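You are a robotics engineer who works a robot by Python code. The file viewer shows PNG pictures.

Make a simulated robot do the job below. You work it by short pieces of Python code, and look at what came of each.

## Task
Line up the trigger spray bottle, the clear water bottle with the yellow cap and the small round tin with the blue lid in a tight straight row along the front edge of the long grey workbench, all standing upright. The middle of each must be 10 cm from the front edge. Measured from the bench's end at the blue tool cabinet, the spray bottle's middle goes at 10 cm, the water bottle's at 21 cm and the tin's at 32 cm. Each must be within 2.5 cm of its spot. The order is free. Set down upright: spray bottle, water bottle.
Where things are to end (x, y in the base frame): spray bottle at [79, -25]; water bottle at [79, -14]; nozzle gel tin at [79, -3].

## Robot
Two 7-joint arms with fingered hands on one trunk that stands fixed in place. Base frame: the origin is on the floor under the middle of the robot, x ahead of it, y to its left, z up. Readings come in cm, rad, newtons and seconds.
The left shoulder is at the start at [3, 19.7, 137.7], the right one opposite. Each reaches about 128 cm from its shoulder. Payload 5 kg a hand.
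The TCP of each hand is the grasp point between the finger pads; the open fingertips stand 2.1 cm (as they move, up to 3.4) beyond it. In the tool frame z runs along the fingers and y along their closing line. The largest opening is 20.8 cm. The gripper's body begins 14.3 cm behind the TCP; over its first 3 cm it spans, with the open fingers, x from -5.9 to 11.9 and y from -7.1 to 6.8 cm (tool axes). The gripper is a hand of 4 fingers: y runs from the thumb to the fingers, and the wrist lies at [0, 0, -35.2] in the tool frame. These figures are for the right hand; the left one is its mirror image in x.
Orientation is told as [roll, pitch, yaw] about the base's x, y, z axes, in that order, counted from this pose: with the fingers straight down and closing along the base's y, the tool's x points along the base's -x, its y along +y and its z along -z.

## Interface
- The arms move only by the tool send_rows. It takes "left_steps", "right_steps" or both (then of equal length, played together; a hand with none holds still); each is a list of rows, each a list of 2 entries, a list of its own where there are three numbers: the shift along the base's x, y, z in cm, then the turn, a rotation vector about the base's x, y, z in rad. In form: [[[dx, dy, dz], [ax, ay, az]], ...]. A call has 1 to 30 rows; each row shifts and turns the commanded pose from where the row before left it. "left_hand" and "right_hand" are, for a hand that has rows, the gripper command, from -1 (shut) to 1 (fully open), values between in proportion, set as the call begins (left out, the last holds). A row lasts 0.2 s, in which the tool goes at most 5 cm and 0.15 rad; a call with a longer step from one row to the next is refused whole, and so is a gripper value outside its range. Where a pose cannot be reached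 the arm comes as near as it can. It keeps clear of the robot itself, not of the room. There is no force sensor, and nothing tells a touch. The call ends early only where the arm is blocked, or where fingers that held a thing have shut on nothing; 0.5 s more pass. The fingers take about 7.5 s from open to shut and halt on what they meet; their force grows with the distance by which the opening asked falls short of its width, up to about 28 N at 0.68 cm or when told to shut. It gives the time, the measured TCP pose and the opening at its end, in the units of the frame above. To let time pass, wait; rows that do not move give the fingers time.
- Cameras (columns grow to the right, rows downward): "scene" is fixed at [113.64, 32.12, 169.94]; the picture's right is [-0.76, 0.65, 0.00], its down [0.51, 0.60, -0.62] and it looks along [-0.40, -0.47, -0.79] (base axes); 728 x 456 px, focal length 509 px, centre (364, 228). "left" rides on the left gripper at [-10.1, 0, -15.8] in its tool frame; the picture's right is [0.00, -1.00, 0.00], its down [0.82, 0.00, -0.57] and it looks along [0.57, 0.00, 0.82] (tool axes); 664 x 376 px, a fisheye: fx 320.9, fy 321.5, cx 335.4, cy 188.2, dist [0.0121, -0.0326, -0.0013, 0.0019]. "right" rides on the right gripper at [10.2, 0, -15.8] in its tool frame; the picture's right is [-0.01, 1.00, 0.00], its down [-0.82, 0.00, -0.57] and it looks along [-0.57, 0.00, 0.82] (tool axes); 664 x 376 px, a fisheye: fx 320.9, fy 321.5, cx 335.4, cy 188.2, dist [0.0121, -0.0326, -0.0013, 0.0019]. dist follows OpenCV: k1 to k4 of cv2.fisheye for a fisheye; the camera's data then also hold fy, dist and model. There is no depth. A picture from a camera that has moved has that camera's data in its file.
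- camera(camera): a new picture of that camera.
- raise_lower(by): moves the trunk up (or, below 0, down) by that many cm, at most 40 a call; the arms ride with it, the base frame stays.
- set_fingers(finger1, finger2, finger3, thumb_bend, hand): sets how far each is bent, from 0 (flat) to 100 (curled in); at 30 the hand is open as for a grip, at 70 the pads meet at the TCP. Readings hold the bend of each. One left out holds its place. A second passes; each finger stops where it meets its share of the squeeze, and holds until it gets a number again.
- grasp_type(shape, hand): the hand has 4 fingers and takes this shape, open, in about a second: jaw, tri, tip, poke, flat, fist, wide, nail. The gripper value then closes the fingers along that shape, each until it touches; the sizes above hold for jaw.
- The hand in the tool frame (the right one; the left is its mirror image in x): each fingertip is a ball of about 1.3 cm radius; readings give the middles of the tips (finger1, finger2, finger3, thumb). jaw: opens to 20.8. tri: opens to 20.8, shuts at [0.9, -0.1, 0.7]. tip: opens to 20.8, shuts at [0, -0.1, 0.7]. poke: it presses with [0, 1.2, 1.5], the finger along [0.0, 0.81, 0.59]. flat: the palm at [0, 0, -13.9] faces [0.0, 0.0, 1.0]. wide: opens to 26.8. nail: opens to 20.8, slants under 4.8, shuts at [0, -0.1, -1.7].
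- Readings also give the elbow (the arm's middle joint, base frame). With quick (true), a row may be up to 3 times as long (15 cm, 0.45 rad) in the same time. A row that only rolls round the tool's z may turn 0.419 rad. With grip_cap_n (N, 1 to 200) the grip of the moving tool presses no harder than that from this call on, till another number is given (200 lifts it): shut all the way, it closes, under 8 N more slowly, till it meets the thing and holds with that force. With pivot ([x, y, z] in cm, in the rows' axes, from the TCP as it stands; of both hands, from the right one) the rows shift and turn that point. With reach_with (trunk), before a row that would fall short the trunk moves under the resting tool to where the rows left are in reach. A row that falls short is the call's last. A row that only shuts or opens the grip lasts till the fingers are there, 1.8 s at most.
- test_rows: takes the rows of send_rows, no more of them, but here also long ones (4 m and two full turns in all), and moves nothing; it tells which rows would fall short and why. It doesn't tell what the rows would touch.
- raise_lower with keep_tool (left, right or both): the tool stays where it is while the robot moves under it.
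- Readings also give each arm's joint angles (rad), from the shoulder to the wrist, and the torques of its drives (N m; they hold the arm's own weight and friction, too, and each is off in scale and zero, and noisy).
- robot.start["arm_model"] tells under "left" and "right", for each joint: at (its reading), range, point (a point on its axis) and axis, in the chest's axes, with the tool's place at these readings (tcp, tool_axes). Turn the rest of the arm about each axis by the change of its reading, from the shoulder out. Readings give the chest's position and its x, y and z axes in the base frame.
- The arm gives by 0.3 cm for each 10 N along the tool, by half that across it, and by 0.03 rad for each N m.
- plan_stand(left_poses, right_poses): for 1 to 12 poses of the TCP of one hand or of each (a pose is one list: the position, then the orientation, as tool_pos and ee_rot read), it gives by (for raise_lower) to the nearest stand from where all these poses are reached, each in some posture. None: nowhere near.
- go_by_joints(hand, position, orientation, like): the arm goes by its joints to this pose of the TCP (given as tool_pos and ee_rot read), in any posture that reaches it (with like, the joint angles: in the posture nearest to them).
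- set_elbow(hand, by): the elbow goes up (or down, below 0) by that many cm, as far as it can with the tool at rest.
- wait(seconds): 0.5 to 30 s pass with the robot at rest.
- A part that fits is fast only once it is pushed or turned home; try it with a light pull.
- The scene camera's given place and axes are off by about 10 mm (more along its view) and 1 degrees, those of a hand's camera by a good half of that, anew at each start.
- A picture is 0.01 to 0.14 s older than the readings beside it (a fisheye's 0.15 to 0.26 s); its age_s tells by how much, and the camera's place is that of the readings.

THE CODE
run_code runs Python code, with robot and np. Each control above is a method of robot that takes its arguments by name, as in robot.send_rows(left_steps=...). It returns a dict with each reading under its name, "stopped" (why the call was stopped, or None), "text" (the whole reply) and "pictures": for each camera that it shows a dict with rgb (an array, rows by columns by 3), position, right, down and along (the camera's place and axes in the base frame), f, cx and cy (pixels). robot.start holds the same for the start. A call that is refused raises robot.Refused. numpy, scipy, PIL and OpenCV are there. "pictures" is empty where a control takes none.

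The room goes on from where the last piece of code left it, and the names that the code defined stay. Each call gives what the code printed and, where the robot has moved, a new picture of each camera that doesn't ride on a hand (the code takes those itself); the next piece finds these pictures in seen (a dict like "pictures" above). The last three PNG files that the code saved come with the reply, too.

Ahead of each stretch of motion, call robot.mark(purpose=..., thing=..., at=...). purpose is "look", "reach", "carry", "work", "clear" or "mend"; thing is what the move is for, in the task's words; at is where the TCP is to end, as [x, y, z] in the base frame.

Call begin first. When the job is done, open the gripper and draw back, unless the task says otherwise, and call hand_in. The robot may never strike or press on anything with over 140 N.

Request:
begin()

```text
The code runs in /workdir/runs/start0.
clock: 0.0
left_tool_pos: [73.28, 17.35, 120.11]
left_ee_rot: [0.0, 0.002, 0.0]
left_width: 20.77
left_shape: jaw
left_bend: [30.0, 30.0, 30.0, 30.0]
left_fingertips: [[-3.72, 11.66, 0.87], [-0.01, 11.73, 0.8], [3.67, 11.71, 0.76], [-0.01, -12.05, 0.59]]
left_joint angles: [-0.199, 0.611, -0.117, 1.545, -0.326, 1.047, 1.845]
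left_joint torques: [-16.81, -52.21, 4.49, -16.54, -0.48, 0.18, -0.57]
left_elbow: [33.25, 27.01, 174.17]
right_tool_pos: [70.21, -27.36, 115.24]
right_ee_rot: [0.001, 0.003, 0.002]
right_width: 20.81
right_shape: jaw
right_bend: [30.0, 30.0, 30.0, 30.0]
right_fingertips: [[3.66, 11.61, 0.89], [-0.03, 11.58, 0.98], [-3.76, 11.58, 0.84], [0.01, -11.89, 0.57]]
right_joint angles: [0.267, 0.576, 0.314, 1.667, -0.623, 1.016, -1.21]
right_joint torques: [-14.86, -31.0, 13.01, -21.76, 0.05, 0.64, -0.03]
right_elbow: [32.02, -38.74, 170.98]
trunk travel left (down, up): [-22.9, 26.1]
chest position: [0.56, -0.06, 137.53]
chest axes: [[1.0, -0.0004, -0.0043], [0.0004, 1.0, 0.0004], [0.0043, -0.0004, 1.0]]
at 0 s; pictures: scene
```

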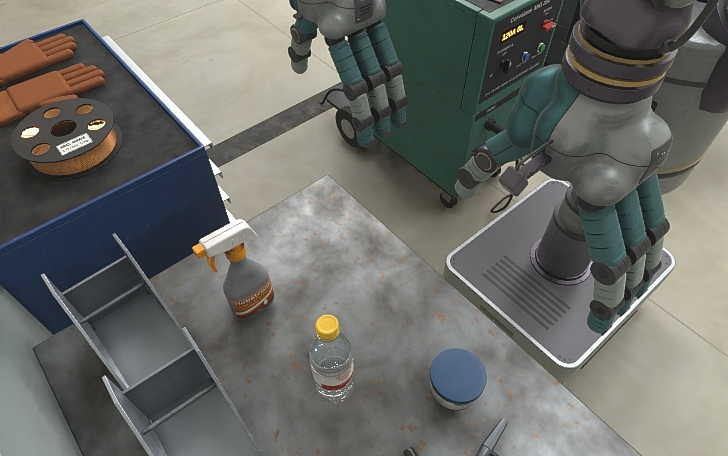

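```python
from PIL import Image
import cv2
print(robot.start.keys())
P={}
for c in ['scene','left','right']:
    r=robot.camera(camera=c); P[c]=r['pictures'][c]
    print(c,{k:v for k,v in P[c].items() if k!='rgb'})
    im=Image.fromarray(P[c]['rgb']); im.resize((im.width*2,im.height*2),Image.LANCZOS).save(c+'.png')
print(robot.start['arm_model'])
```

```text
dict_keys(['stopped', 'text', 'clock', 'left_tool_pos', 'left_ee_rot', 'left_width', 'left_shape', 'left_bend', 'left_fingertips', 'left_joint angles', 'left_joint torques', 'left_elbow', 'right_tool_pos', 'right_ee_rot', 'right_width', 'right_shape', 'right_bend', 'right_fingertips', 'right_joint angles', 'right_joint torques', 'right_elbow', 'trunk travel left (down, up)', 'chest position', 'chest axes', 'pictures', 'arm_model'])
scene {'position': array([113.64,  32.12, 169.94]), 'right': array([-0.757 ,  0.6534,  0.    ]), 'down': array([ 0.5139,  0.5955, -0.6175]), 'along': array([-0.4034, -0.4674, -0.7866]), 'f': 509.1, 'cx': 364.0, 'cy': 228.0, 'age_s': 0.035}
left {'position': array([ 83.45,  17.43, 135.8 ]), 'right': array([ 2.6e-03, -1.0e+00, -5.0e-04]), 'down': array([-0.8206, -0.0024,  0.5716]), 'along': array([-0.5716, -0.0011, -0.8206]), 'f': 320.9, 'cx': 335.4, 'cy': 188.2, 'fy': 321.5, 'dist': array([ 0.0121, -0.0326, -0.0013,  0.0019]), 'model': 'fisheye', 'age_s': 0.237}
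right {'position': array([ 59.88, -27.16, 131.07]), 'right': array([5.6e-03, 1.0e+00, 7.0e-04]), 'down': array([ 0.8215, -0.0051,  0.5703]), 'along': array([ 0.5703, -0.0027, -0.8215]), 'f': 320.9, 'cx': 335.4, 'cy': 188.2, 'fy': 321.5, 'dist': array([ 0.0121, -0.0326, -0.0013,  0.0019]), 'model': 'fisheye', 'age_s': 0.209}
{'left': {'at': [-0.19932, 0.61069, -0.11659, 1.54462, -0.32673, 1.04685, 1.84499], 'range': [[-2.25147, 2.25147], [-1.46608, 2.05949], [-2.56563, 2.56563], [0.03491, 2.56563], [-2.86234, 2.86234], [-2.00713, 2.00713], [-3.00197, 3.00197]], 'point': [[2.48, 13.64, -16.54], [2.4, 19.75, 0.17], [10.42, 22.25, 11.81], [32.67, 27.07, 36.75], [46.82, 24.53, 33.32], [71.96, 17.47, 18.5], [72.01, 17.46, 11.5]], 'axis': [[-0.0041, 0.3433, 0.9392], [0.1994, 0.9206, -0.3357], [-0.5586, -0.1747, -0.8109], [0.1044, 0.955, -0.2776], [-0.8373, 0.2351, 0.4937], [0.2712, 0.9625, 0.0016], [-0.0077, 0.0005, 1.0]], 'slides': [False, False, False, False, False, False, False], 'tcp': [72.23, 17.45, -16.72], 'tool_axes': [[-1.0, 0.0004, -0.0077], [0.0004, 1.0, -0.0005], [0.0077, -0.0005, -1.0]]}, 'right': {'at': [0.26634, 0.57509, 0.31451, 1.66714, -0.62361, 1.01543, -1.20969], 'range': [[-2.25147, 2.25147], [-1.46608, 2.05949], [-2.56563, 2.56563], [0.03491, 2.56563], [-2.86234, 2.86234], [-2.00713, 2.00713], [-3.00197, 3.00197]], 'point': [[2.48, -13.53, -16.53], [2.4, -19.63, 0.19], [9.89, -25.68, 10.84], [31.03, -38.69, 33.72], [44.92, -36.16, 29.35], [68.91, -27.16, 13.7], [68.96, -27.17, 6.7]], 'axis': [[0.0041, 0.3425, -0.9395], [0.2617, 0.9064, 0.3316], [0.5216, -0.4219, 0.7416], [-0.0023, 0.8685, 0.4957], [0.7991, 0.2996, -0.5213], [-0.353, 0.9356, -0.0034], [0.0076, -0.0007, -1.0]], 'slides': [False, False, False, False, False, False, False], 'tcp': [69.18, -27.19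, -21.52], 'tool_axes': [[-1.0, 0.0003, -0.0076], [0.0003, 1.0, -0.0007], [0.0076, -0.0007, -1.0]]}}
at 0 s; pictures: scene.png, left.png, right.png
```

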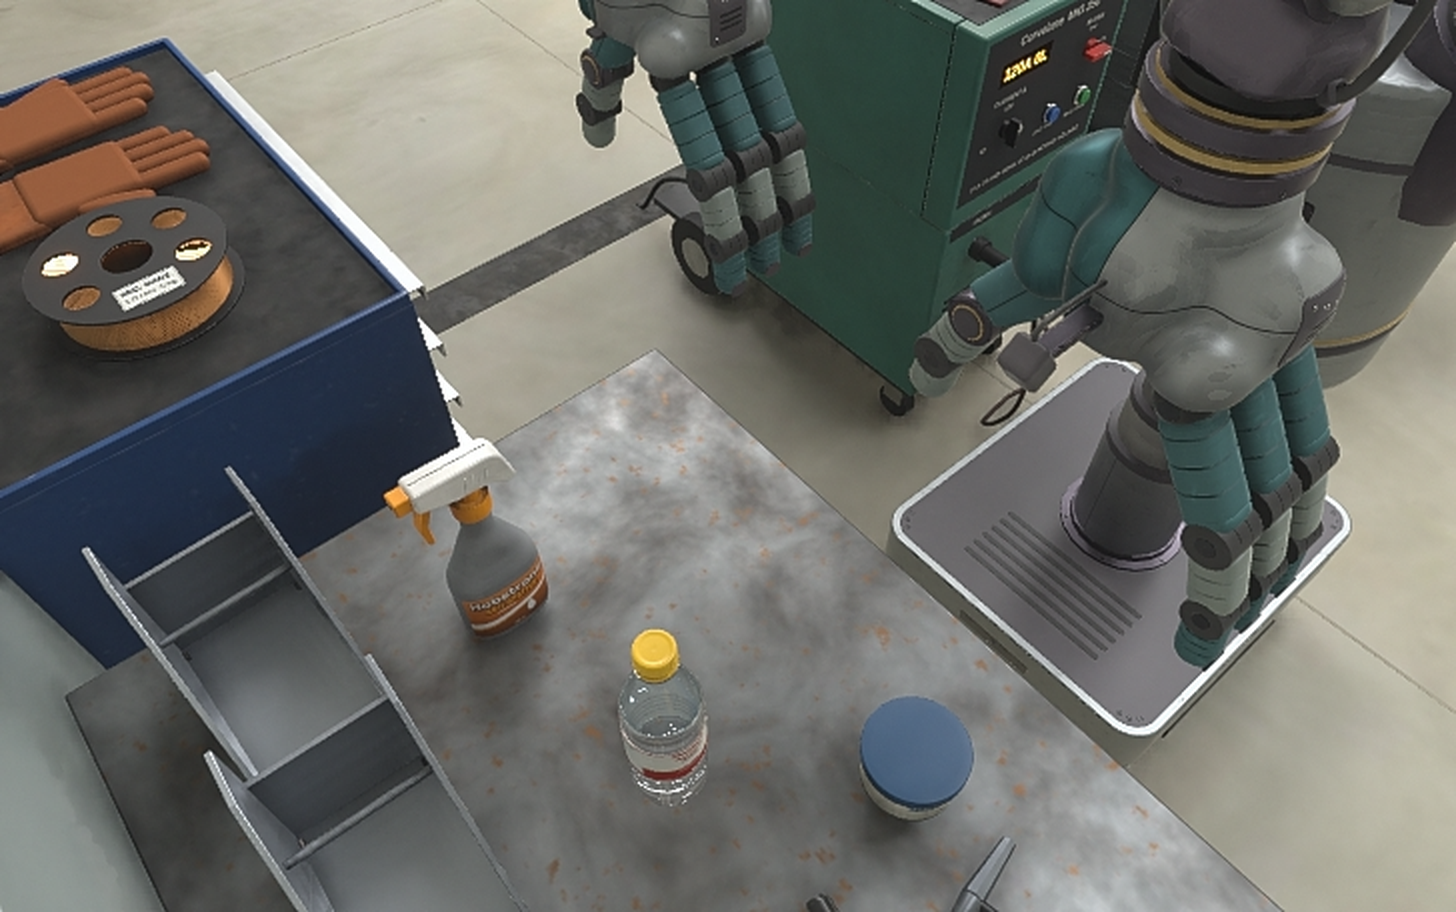

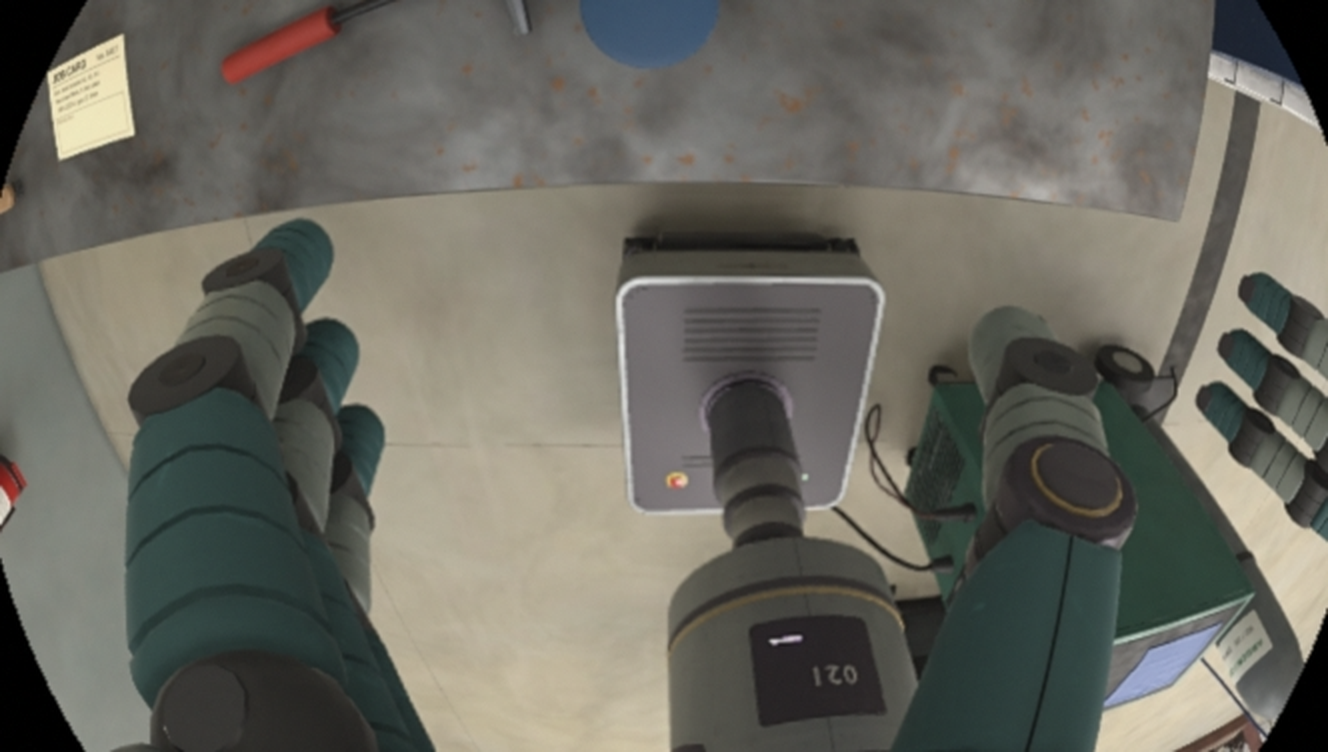

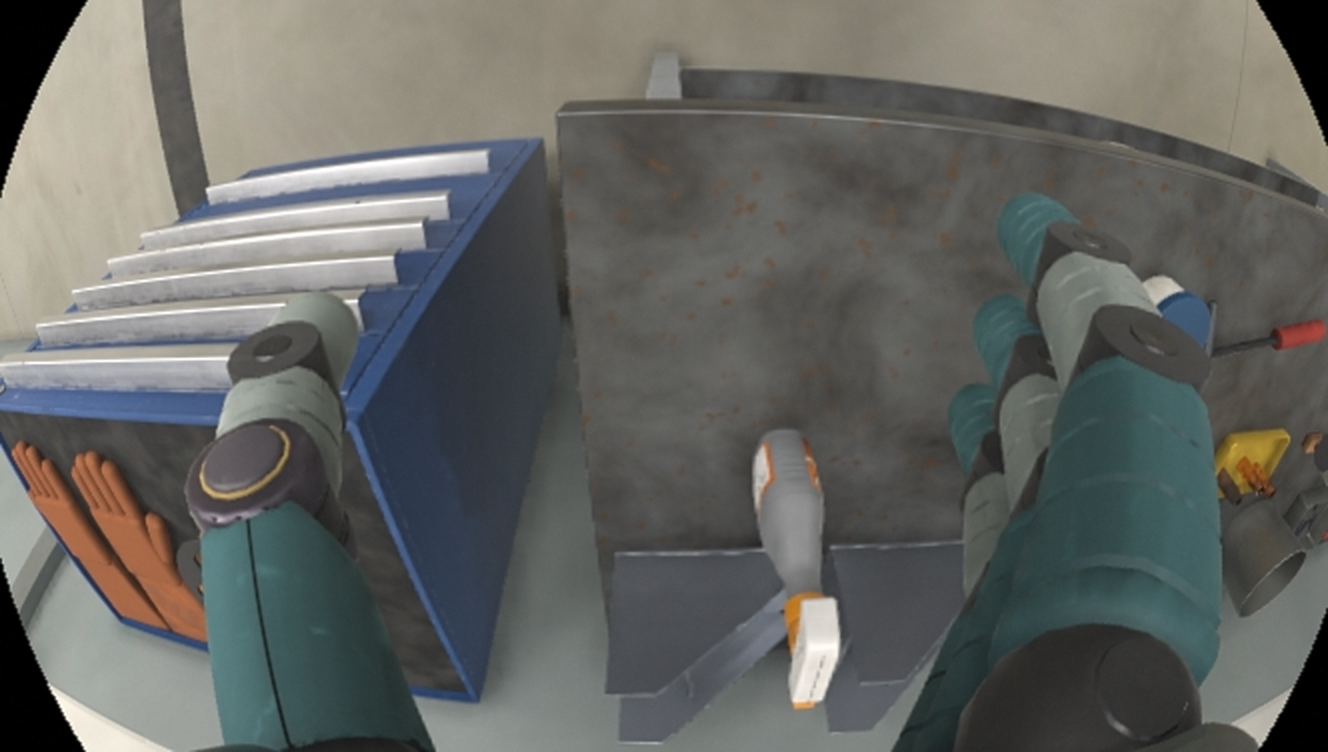

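```python
def ray(p,u,v):
    if p.get('model')=='fisheye':
        K=np.array([[p['f'],0,p['cx']],[0,p['fy'],p['cy']],[0,0,1]])
        x,y=cv2.fisheye.undistortPoints(np.array([[[u,v]]],float),K,np.array(p['dist']))[0,0]
    else:
        x,y=(u-p['cx'])/p['f'],(v-p['cy'])/p['f']
    d=np.array(p['right'])*x+np.array(p['down'])*y+np.array(p['along'])
    return np.array(p['position'],float),d/np.linalg.norm(d)
def proj(p,X):
    X=np.atleast_2d(np.array(X,float))-np.array(p['position'])
    c=np.stack([X@p['right'],X@p['down'],X@p['along']],1)
    if p.get('model')=='fisheye':
        r=np.hypot(c[:,0],c[:,1]);th=np.arctan2(r,c[:,2]);k=p['dist']
        td=th*(1+k[0]*th**2+k[1]*th**4+k[2]*th**6+k[3]*th**8)
        return np.stack([p['cx']+p['f']*td*c[:,0]/r,p['cy']+p['fy']*td*c[:,1]/r],1)
    return np.stack([p['cx']+p['f']*c[:,0]/c[:,2],p['cy']+p['f']*c[:,1]/c[:,2]],1)
def tri(rs):
    A=np.zeros((3,3));b=np.zeros(3)
    for o,d in rs:
        M=np.eye(3)-np.outer(d,d);A+=M;b+=M@o
    X=np.linalg.solve(A,b)
    return X.round(2),[round(float(np.linalg.norm(np.cross(X-o,d))),2) for o,d in rs]
def onz(p,u,v,z):
    o,d=ray(p,u,v);return (o+d*(z-o[2])/d[2]).round(2)
def crop(p,box,s,name):
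    im=Image.fromarray(p['rgb']).crop(box);im.resize((im.width*s,im.height*s),Image.BICUBIC).save(name)
S,L,Rr=P['scene'],P['left'],P['right']
print(tri([ray(S,327.7,174.3),ray(L,589.7,110.2),ray(Rr,278.7,56.5)]))
print(tri([ray(S,327.7,174.3),ray(Rr,278.7,56.5)]))
print(tri([ray(L,589.7,110.2),ray(Rr,278.7,56.5)]))
crop(S,(170,200,300,330),7,'a.png');crop(S,(290,300,520,456),6,'b.png');crop(Rr,(340,200,460,370),6,'c.png')
```

```text
(array([ 68.12, -34.42,  86.95]), [0.9, 0.62, 0.64])
(array([ 67.91, -34.32,  87.63]), [0.67, 0.67])
(array([ 68.53, -35.06,  85.93]), [0.17, 0.17])
at 0 s; pictures: a.png, b.png, c.png
```

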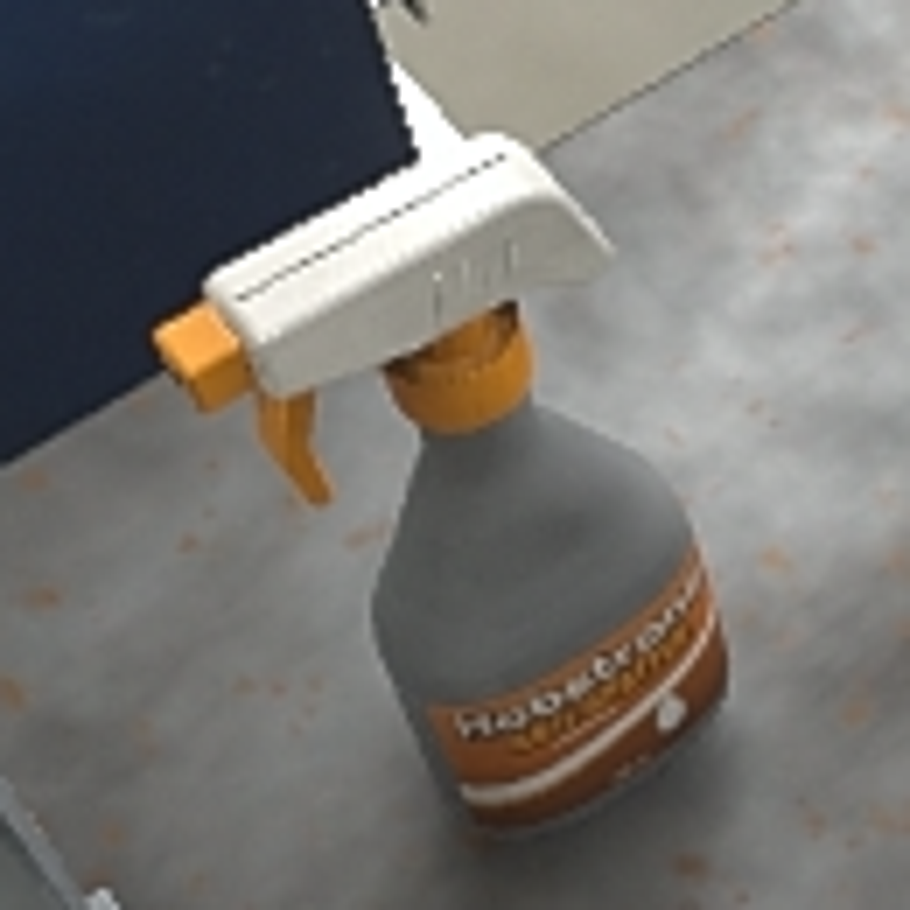

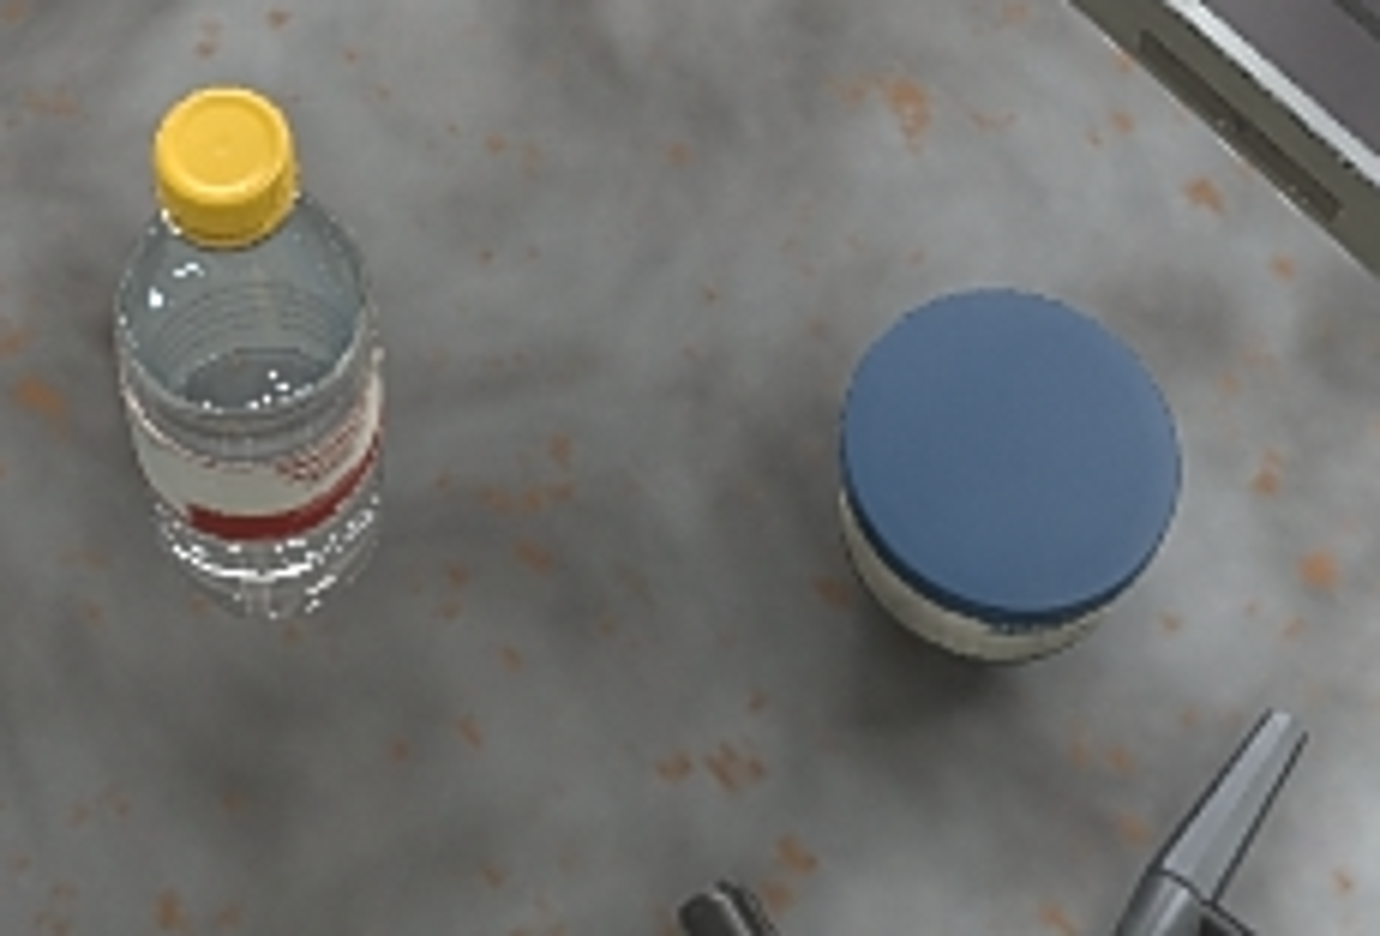

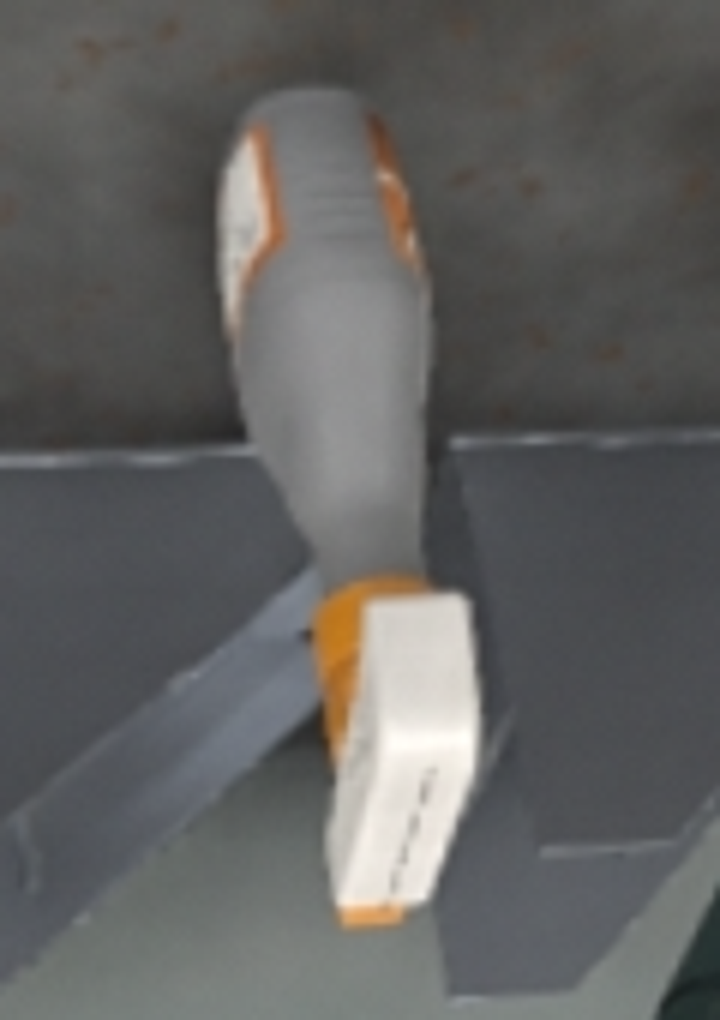

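```python
def rect(p,z,x0=60,x1=130,y0=-42,y1=45,s=12):
    xs=np.arange(x1,x0,-1/s);ys=np.arange(y1,y0,-1/s)
    Y,X=np.meshgrid(ys,xs)
    uv=proj(p,np.stack([X.ravel(),Y.ravel(),np.full(X.size,z)],1)).reshape(*X.shape,2).astype(np.float32)
    im=cv2.remap(p['rgb'],uv[...,0],uv[...,1],cv2.INTER_CUBIC)
    return im
for c in P: Image.fromarray(rect(P[c],86)).save('r'+c+'.png')
```

```text
at 0 s; pictures: rscene.png, rleft.png, rright.png
```

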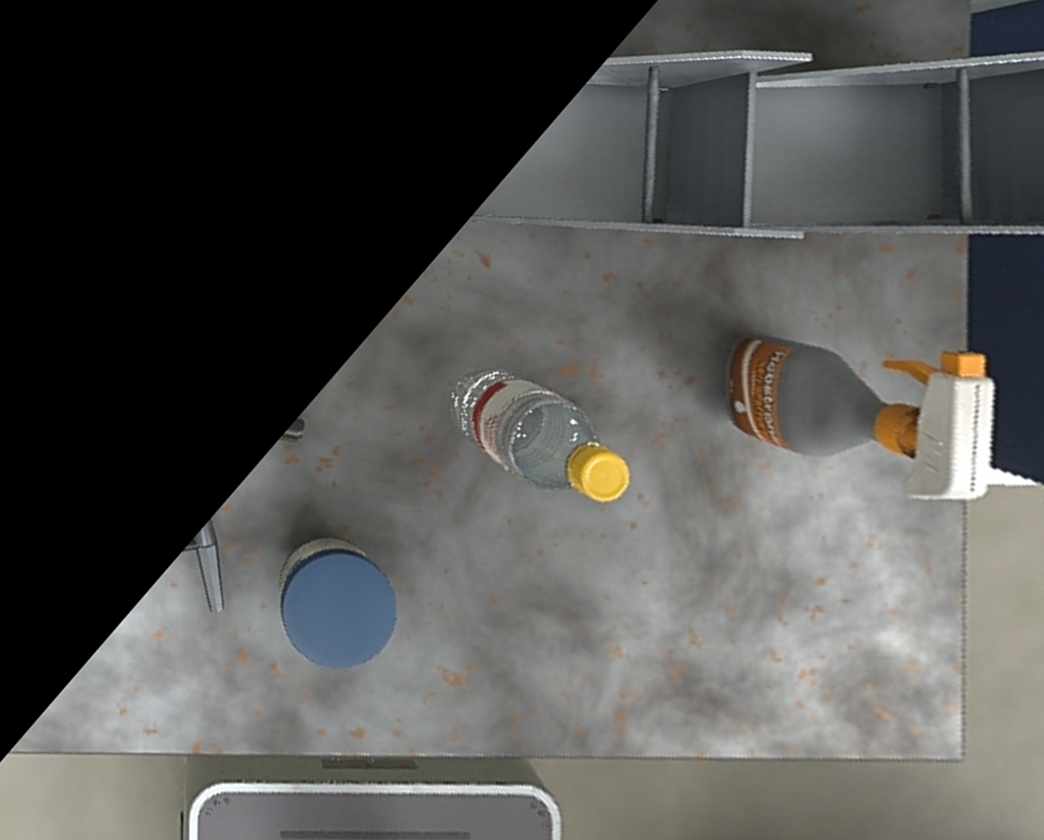

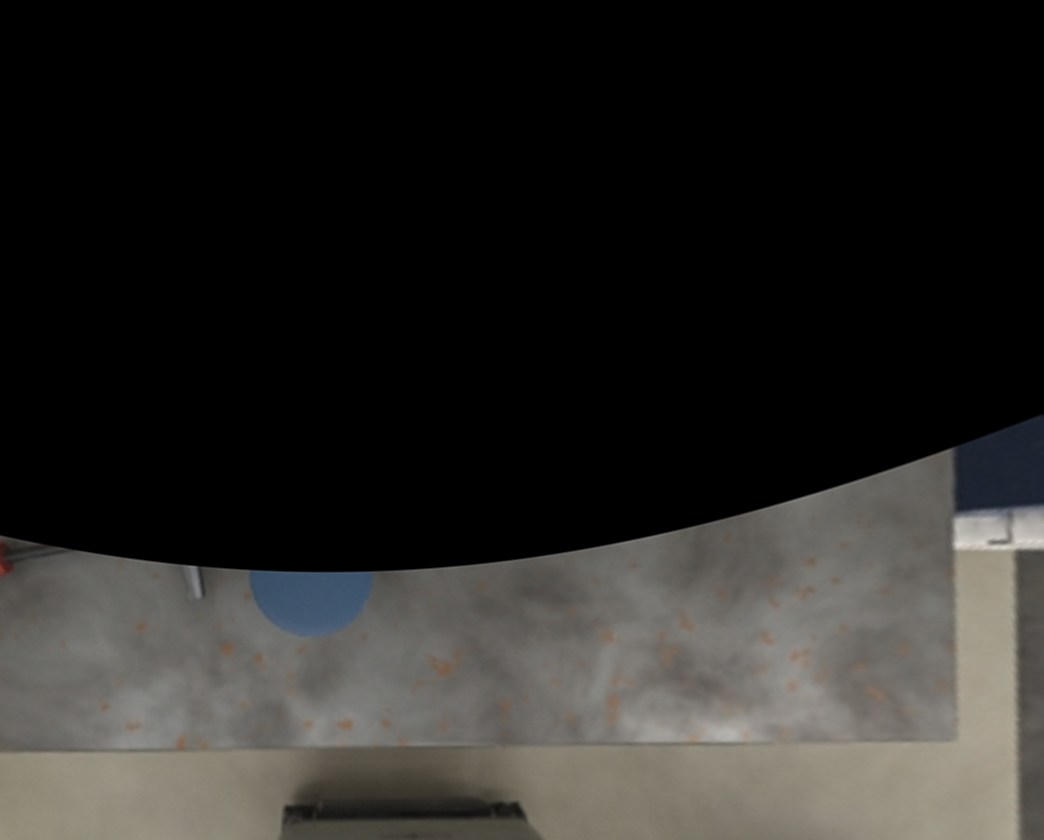

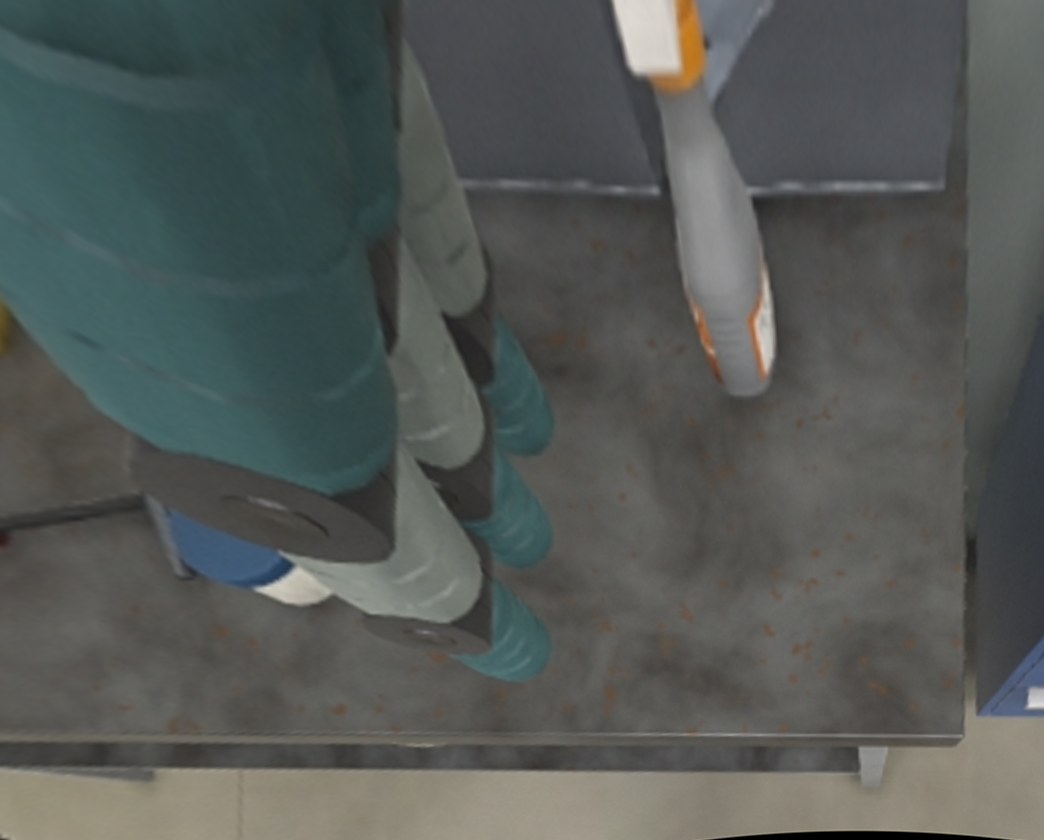

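```python
from scipy.optimize import least_squares
from scipy.spatial.transform import Rotation as Rot
M=[((243,657),(227,649),(220,632)),((358,732),(346,724),(338,709)),((454,679),(443,666),None),((616,652),(608,636),(606,626)),((621,718),(613,704),(611,692)),((776,656),(768,637),(770,630)),((807,673),(800,655),(802,648)),((882,713),(875,693),(879,688)),((820,581),(810,562),(814,553)),((963,760),(956,740),(963,735)),((160,636),(141,627),(135,608)),((123,712),(104,706),(98,689)),((570,369),None,(559,339)),((609,276),None,(598,244)),((692,639),(686,622),(685,611))]
cams=['scene','left','right']
def r2uv(c,q): return proj(P[c],[130-q[1]/12,45-q[0]/12,86])[0]
obs=[(i,j,r2uv(cams[j],q)) for i,m in enumerate(M) for j,q in enumerate(m) if q]
edge=[(0,r2uv('scene',(20,752))),(1,r2uv('left',(20,752))),(2,r2uv('right',(200,734)))]
side=[(0,r2uv('scene',(971,20))),(2,r2uv('right',(967,200))),(1,r2uv('left',(953,460)))]
def adj(p,d):
    q=dict(p);Rm=Rot.from_rotvec(d[3:]).as_matrix()
    q['position']=np.array(p['position'])+d[:3]
    for k in['right','down','along']:q[k]=Rm@np.array(p[k])
    return q
# off-plane: ends of the seam on the spray head
ex=[((170+505/7-.5,200+157/7-.5),(340+430/6-.5,200+768/6-.5)),((170+235/7-.5,200+300/7-.5),(340+390/6-.5,200+903/6-.5))]
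def res(x):
    C=[adj(P[c],x[6*j:6*j+6]) for j,c in enumerate(cams)];z=x[18];pts=x[19:19+2*len(M)].reshape(-1,2);E=x[19+2*len(M):].reshape(-1,3)
    r=[]
    for i,j,uv in obs:r+=list((proj(C[j],[*pts[i],z])[0]-uv)/0.6)
    for e,(a,b) in zip(E,ex): r+=list((proj(C[0],e)[0]-a)/1.2)+list((proj(C[2],e)[0]-b)/1.2)
    for j,s in enumerate([1,.55,.55]):r+=list(x[6*j:6*j+3]/(0.7*s))+list(x[6*j+3:6*j+6]/(0.012*s))
    r+=list((pts[9]-[69,-35])/0.3)
    for j,uv in edge:
        o,d=ray(C[j],*uv);r.append(((o+d*(z-o[2])/d[2])[0]-pts[9][0])/0.2)
    for j,uv in side:
        o,d=ray(C[j],*uv);r.append(((o+d*(z-o[2])/d[2])[1]-pts[9][1])/0.2)
    return np.array(r)
x0=np.r_[np.zeros(18),86,np.array([[130-m[0][1]/12,45-m[0][0]/12] for m in M]).ravel(),[98,-17,107,104,-17,107]]
so=least_squares(res,x0);x=so.x
print(so.cost,x[:18].reshape(3,6).round(3),x[18],x[37:39],x[-6:]);print(np.sqrt(np.diag(np.linalg.inv(so.jac.T@so.jac)))[18])
D={c:x[6*j:6*j+6] for j,c in enumerate(cams)};ZB=x[18]
S2,L2,R2=[adj(P[c],D[c]) for c in cams]
# tin lid
def circ(p,uvs,z):
    Q=np.array([onz(p,u,v,z)[:2] for u,v in uvs]);A=np.c_[2*Q,np.ones(len(Q))];s=np.linalg.lstsq(A,(Q**2).sum(1),rcond=None)[0];return s[:2].round(2),round(2*np.sqrt(s[2]+s[0]**2+s[1]**2),2)
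b=lambda u,v:(290+u/6-.5,300+v/6-.5)
lidS=[b(1000,288),b(1182,465),b(842,440),b(1020,614),b(880,545),b(1130,340)]
lidL=[(580/2-.25,5/2),(719/2-.25,5/2),(650/2-.25,68/2-.25),(600/2-.25,48/2),(700/2-.25,47/2)]
for z in [90,91,92,93,94,95]:print(z,circ(S2,lidS,z),circ(L2,lidL,z))
for z in [102,104,106,108]:print('cap',z,circ(S2,[b(222,86),b(153,145),b(292,140),b(222,200)],z))
print('base',onz(S2,*b(272,620),ZB),onz(S2,*b(1000,665),ZB))
for z in [92,94,96,98,100]:print(z,onz(S2,*b(120,390),z),onz(S2,*b(385,365),z))
```

```text
14.729754230223937 [[ 0.663  0.375  0.387 -0.005 -0.001  0.01 ]
 [ 0.191 -0.486 -0.092 -0.017 -0.004 -0.006]
 [ 0.048  0.179 -0.025 -0.003 -0.006  0.005]] 87.72363357023204 [ 68.73312606 -34.88226913] [ 97.1571705  -17.12418451 109.85915193 103.60970467 -17.06954418
 110.17501966]
0.4582529240058007
90 (array([81.52, 17.1 ]), np.float64(9.32)) (array([82.64, 17.68]), np.float64(9.39))
91 (array([81.92, 17.28]), np.float64(9.2)) (array([82.65, 17.66]), np.float64(9.18))
92 (array([82.33, 17.48]), np.float64(9.09)) (array([82.68, 17.64]), np.float64(8.98))
93 (array([82.74, 17.67]), np.float64(8.97)) (array([82.7 , 17.63]), np.float64(8.77))
94 (array([83.15, 17.86]), np.float64(8.86)) (array([82.72, 17.62]), np.float64(8.58))
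95 (array([83.56, 18.06]), np.float64(8.74)) (array([82.75, 17.6 ]), np.float64(8.37))
cap 102 (array([95.62,  1.34]), np.float64(3.3))
cap 104 (array([96.17,  2.25]), np.float64(3.21))
cap 106 (array([96.71,  3.16]), np.float64(3.11))
cap 108 (array([97.25,  4.07]), np.float64(3.01))
base [99.47  7.09 87.72] [85.32 20.69 87.72]
92 [99.52  0.87 92.  ] [93.62  4.94 92.  ]
94 [99.9   1.67 94.  ] [94.15  5.65 94.  ]
96 [100.28   2.48  96.  ] [94.68  6.35 96.  ]
98 [100.65   3.29  98.  ] [95.2   7.05 98.  ]
100 [101.03   4.1  100.  ] [ 95.73   7.76 100.  ]
at 0 s; pictures: none, as the robot has not moved
```

```python
R0=np.diag([-1.,1,-1])
def Rtool(e): return Rot.from_euler('xyz',e).as_matrix()@R0
def eul(Rm): return Rot.from_matrix(Rm@R0.T).as_euler('xyz')
st=robot.start
def tips(st,h): return np.array(st[h+'_tool_pos'])+np.array(st[h+'_fingertips'])@Rtool(st[h+'_ee_rot']).T
def draw(p,name,balls=[],lines=[],s=2,box=None):
    im=cv2.resize(p['rgb'],None,fx=s,fy=s,interpolation=cv2.INTER_CUBIC)
    ls=list(lines)
    for c in balls:
        d=c-p['position'];d/=np.linalg.norm(d)
        if d@p['along']<0.2: continue
        a=np.cross(d,[0.3,0.2,1]);a/=np.linalg.norm(a);bb=np.cross(d,a);t=np.linspace(0,2*np.pi,30)[:,None]
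        ls.append(c+1.3*(a*np.cos(t)+bb*np.sin(t)))
    for l in ls:
        uv=((proj(p,l)+.5)*s-.5);cv2.polylines(im,[(uv*16).astype(np.int32)],False,(255,0,255),1,cv2.LINE_AA,4)
    if box: im=im[box[1]*s:box[3]*s,box[0]*s:box[2]*s]
    Image.fromarray(im).save(name)
T=np.r_[tips(st,'left'),tips(st,'right')]
draw(S2,'a.png',T);draw(L2,'b.png',T);draw(R2,'c.png',T)
```

```text
at 0 s; pictures: a.png, b.png, c.png
```

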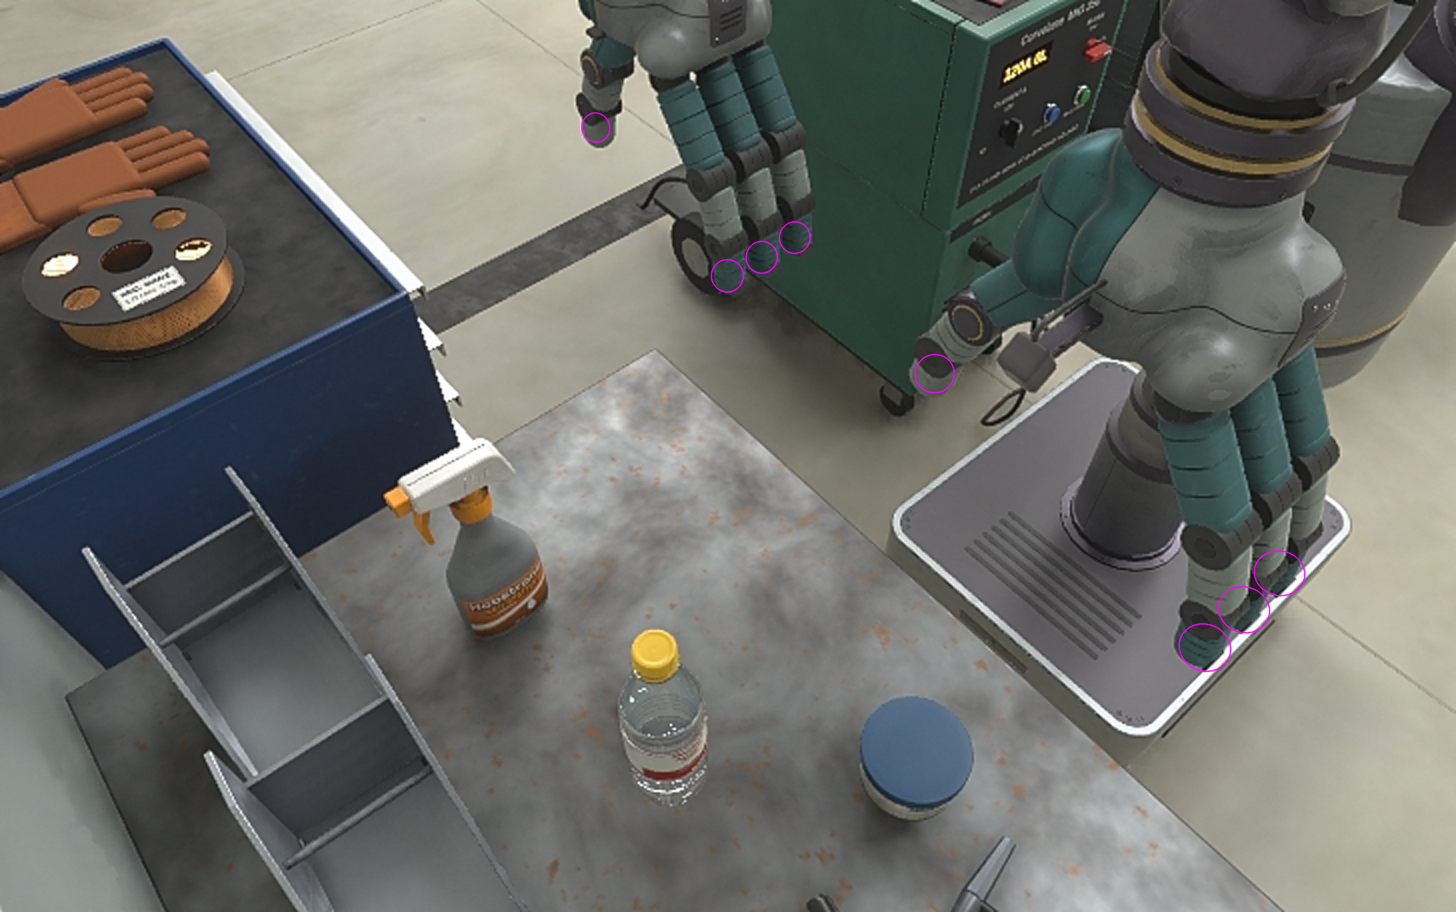

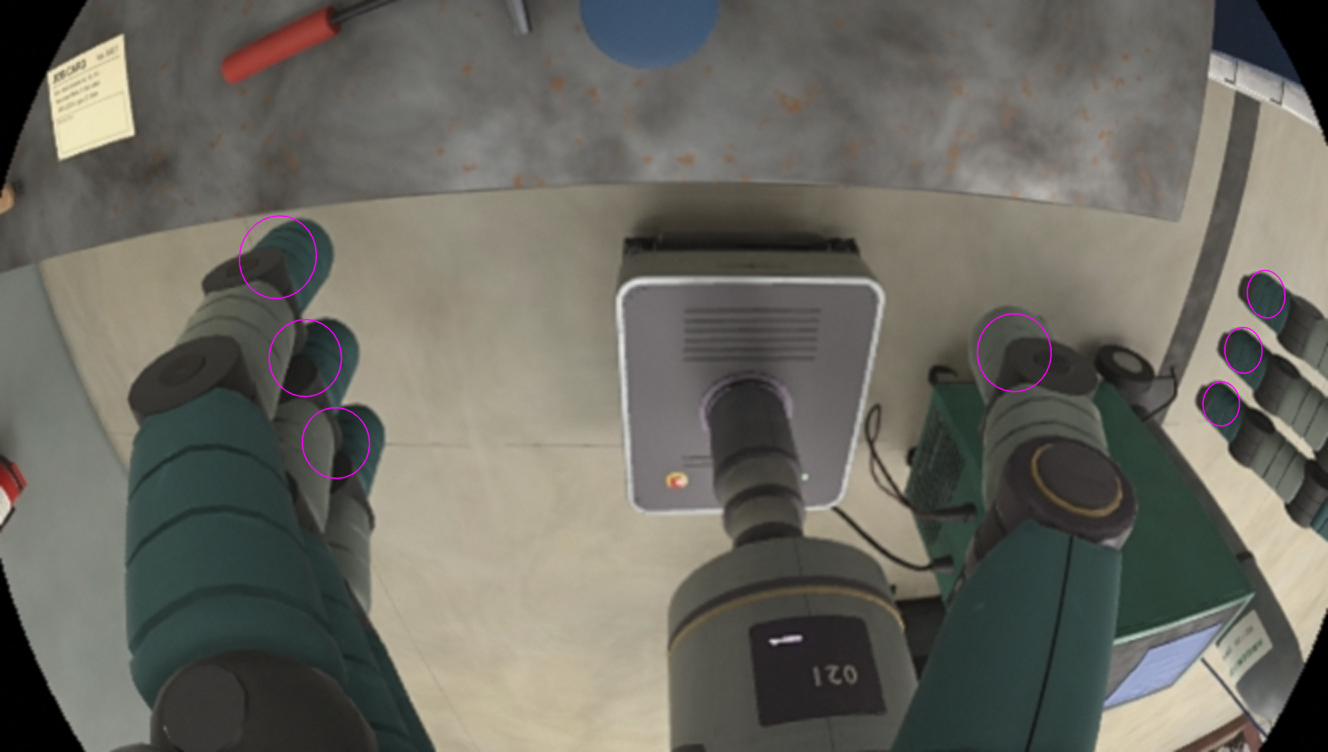

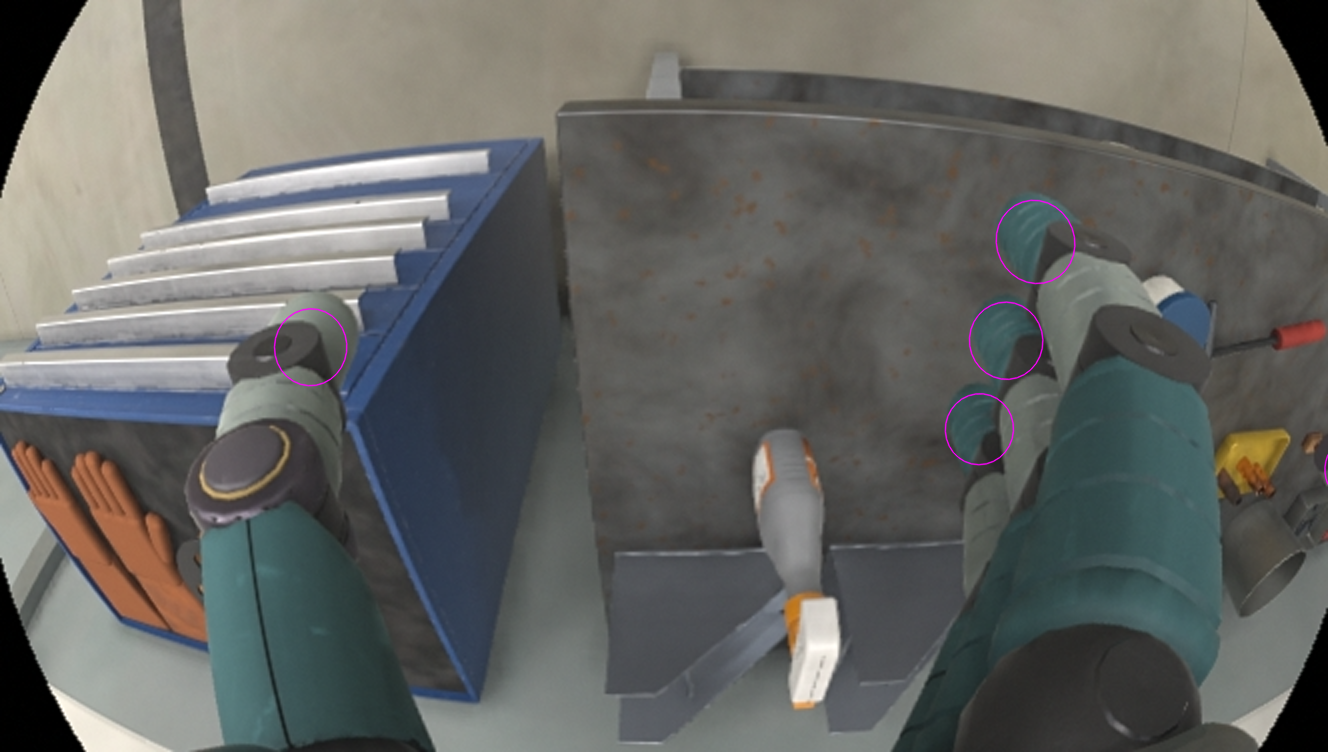

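```python
FT=[(1,0,(293,258)),(1,1,(321,355)),(1,2,(350,440)),(1,3,(1014,350)),(1,6,(1260,296)),(1,5,(1238,352)),(1,4,(1216,405)),(2,4,(1038,235)),(2,5,(1010,333)),(2,6,(982,420)),(2,7,(318,336)),(0,0,(1200,644)),(0,3,(933,374)),(0,7,(599,131)),(0,6,(730,278)),(0,5,(764,259)),(0,4,(797,240))]
def res2(x):
    C=[adj(P[c],x[6*j:6*j+6]) for j,c in enumerate(cams)]
    r=list(res(x))
    for j,i,q in FT:
        sg=0.7+0.15*C[j]['f']/np.linalg.norm(T[i]-C[j]['position'])
        r+=list((proj(C[j],T[i])[0]-(np.array(q)/2-.25))/sg)
    return np.array(r)
so=least_squares(res2,x);x=so.x
print(so.cost,x[:18].reshape(3,6).round(3),x[18],x[37:39],x[-6:]);print(np.sqrt(np.diag(np.linalg.inv(so.jac.T@so.jac)))[18])
D={c:x[6*j:6*j+6].copy() for j,c in enumerate(cams)};ZB=x[18];xBA=x.copy()
S2,L2,R2=[adj(P[c],D[c]) for c in cams]
for z in [91,92,93,94]:print(z,circ(S2,lidS,z),circ(L2,lidL,z))
for z in [104,106,107,108,109]:print('cap',z,circ(S2,[b(222,86),b(153,145),b(292,140),b(222,200)],z))
a=lambda u,v:(170+u/7-.5,200+v/7-.5); c_=lambda u,v:(340+u/6-.5,200+v/6-.5)
print('collar',tri([ray(S2,*a(465,372)),ray(R2,*c_(378,625))]))
print('spray base near',onz(R2,*c_(305,88),ZB),onz(S2,*a(490,838),ZB),onz(S2,*a(728,700),ZB),onz(S2,*a(630,800),ZB))
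def ring(c,z,r,r2=None,an=0):
    t=np.linspace(0,2*np.pi,50);r2=r2 or r
    u,v=r*np.cos(t),r2*np.sin(t)
    return np.c_[c[0]+u*np.cos(an)-v*np.sin(an),c[1]+u*np.sin(an)+v*np.cos(an),np.full(50,z)]
ls=[ring([82.7,17.6],92.6,4.5),ring([82.7,17.6],ZB,4.3),ring([97.3,4],ZB,3),ring([97.3,4],ZB+7,3.25),ring([97.3,4],ZB+13,3.25),ring([97.3,4],ZB+20.3,1.5),ring([99.3,-17.2],ZB,4.2,2.5),ring([99.3,-17.2],ZB+10,4.3,2.6),ring([99.3,-17.2],ZB+17,1.6)]
draw(S2,'a.png',lines=ls,s=4,box=(170,200,520,440));draw(R2,'c.png',lines=ls,s=4,box=(340,100,664,370))
print('cab',tri([ray(S2,407/2,292/2),ray(R2,350/2,420/2)]))
print('bin top',tri([ray(S2,228/2,467/2),ray(R2,607/2,692/2)]),tri([ray(S2,370/2,656/2),ray(R2,860/2,684/2)]))
print('hammer',tri([ray(S2,1008/2,840/2),ray(L2,522/2,32/2)]))
```

```text
19.711419022722446 [[ 1.144  0.711  1.11  -0.005 -0.002  0.01 ]
 [ 0.483 -0.249  0.347 -0.017 -0.004 -0.006]
 [ 0.162 -0.047  0.271 -0.002 -0.007  0.005]] 87.78417326615016 [ 68.91564419 -35.06695073] [ 97.53723448 -17.21574979 110.05520733 104.04421713 -17.15563985
 110.37583547]
0.17246067276192384
91 (array([82.16, 17.48]), np.float64(9.28)) (array([82.93, 17.89]), np.float64(9.27))
92 (array([82.56, 17.67]), np.float64(9.17)) (array([82.96, 17.88]), np.float64(9.08))
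93 (array([82.97, 17.86]), np.float64(9.05)) (array([82.98, 17.86]), np.float64(8.87))
94 (array([83.38, 18.05]), np.float64(8.94)) (array([83.  , 17.84]), np.float64(8.66))
cap 104 (array([96.49,  2.25]), np.float64(3.24))
cap 106 (array([97.03,  3.16]), np.float64(3.14))
cap 107 (array([97.31,  3.62]), np.float64(3.1))
cap 108 (array([97.58,  4.08]), np.float64(3.05))
cap 109 (array([97.85,  4.53]), np.float64(3.0))
collar (array([100.04, -17.17, 104.3 ]), [0.09, 0.09])
spray base near [ 96.38 -17.47  87.78] [103.71 -16.09  87.78] [ 96.65 -15.51  87.78] [100.31 -14.66  87.78]
cab (array([ 88.77, -51.89,  96.34]), [0.05, 0.05])
bin top (array([113.37, -33.03, 104.68]), [0.12, 0.12]) (array([112.73, -10.02, 104.82]), [0.08, 0.08])
hammer (array([81.15, 27.03, 88.52]), [0.05, 0.05])
at 0 s; pictures: a.png, c.png
```

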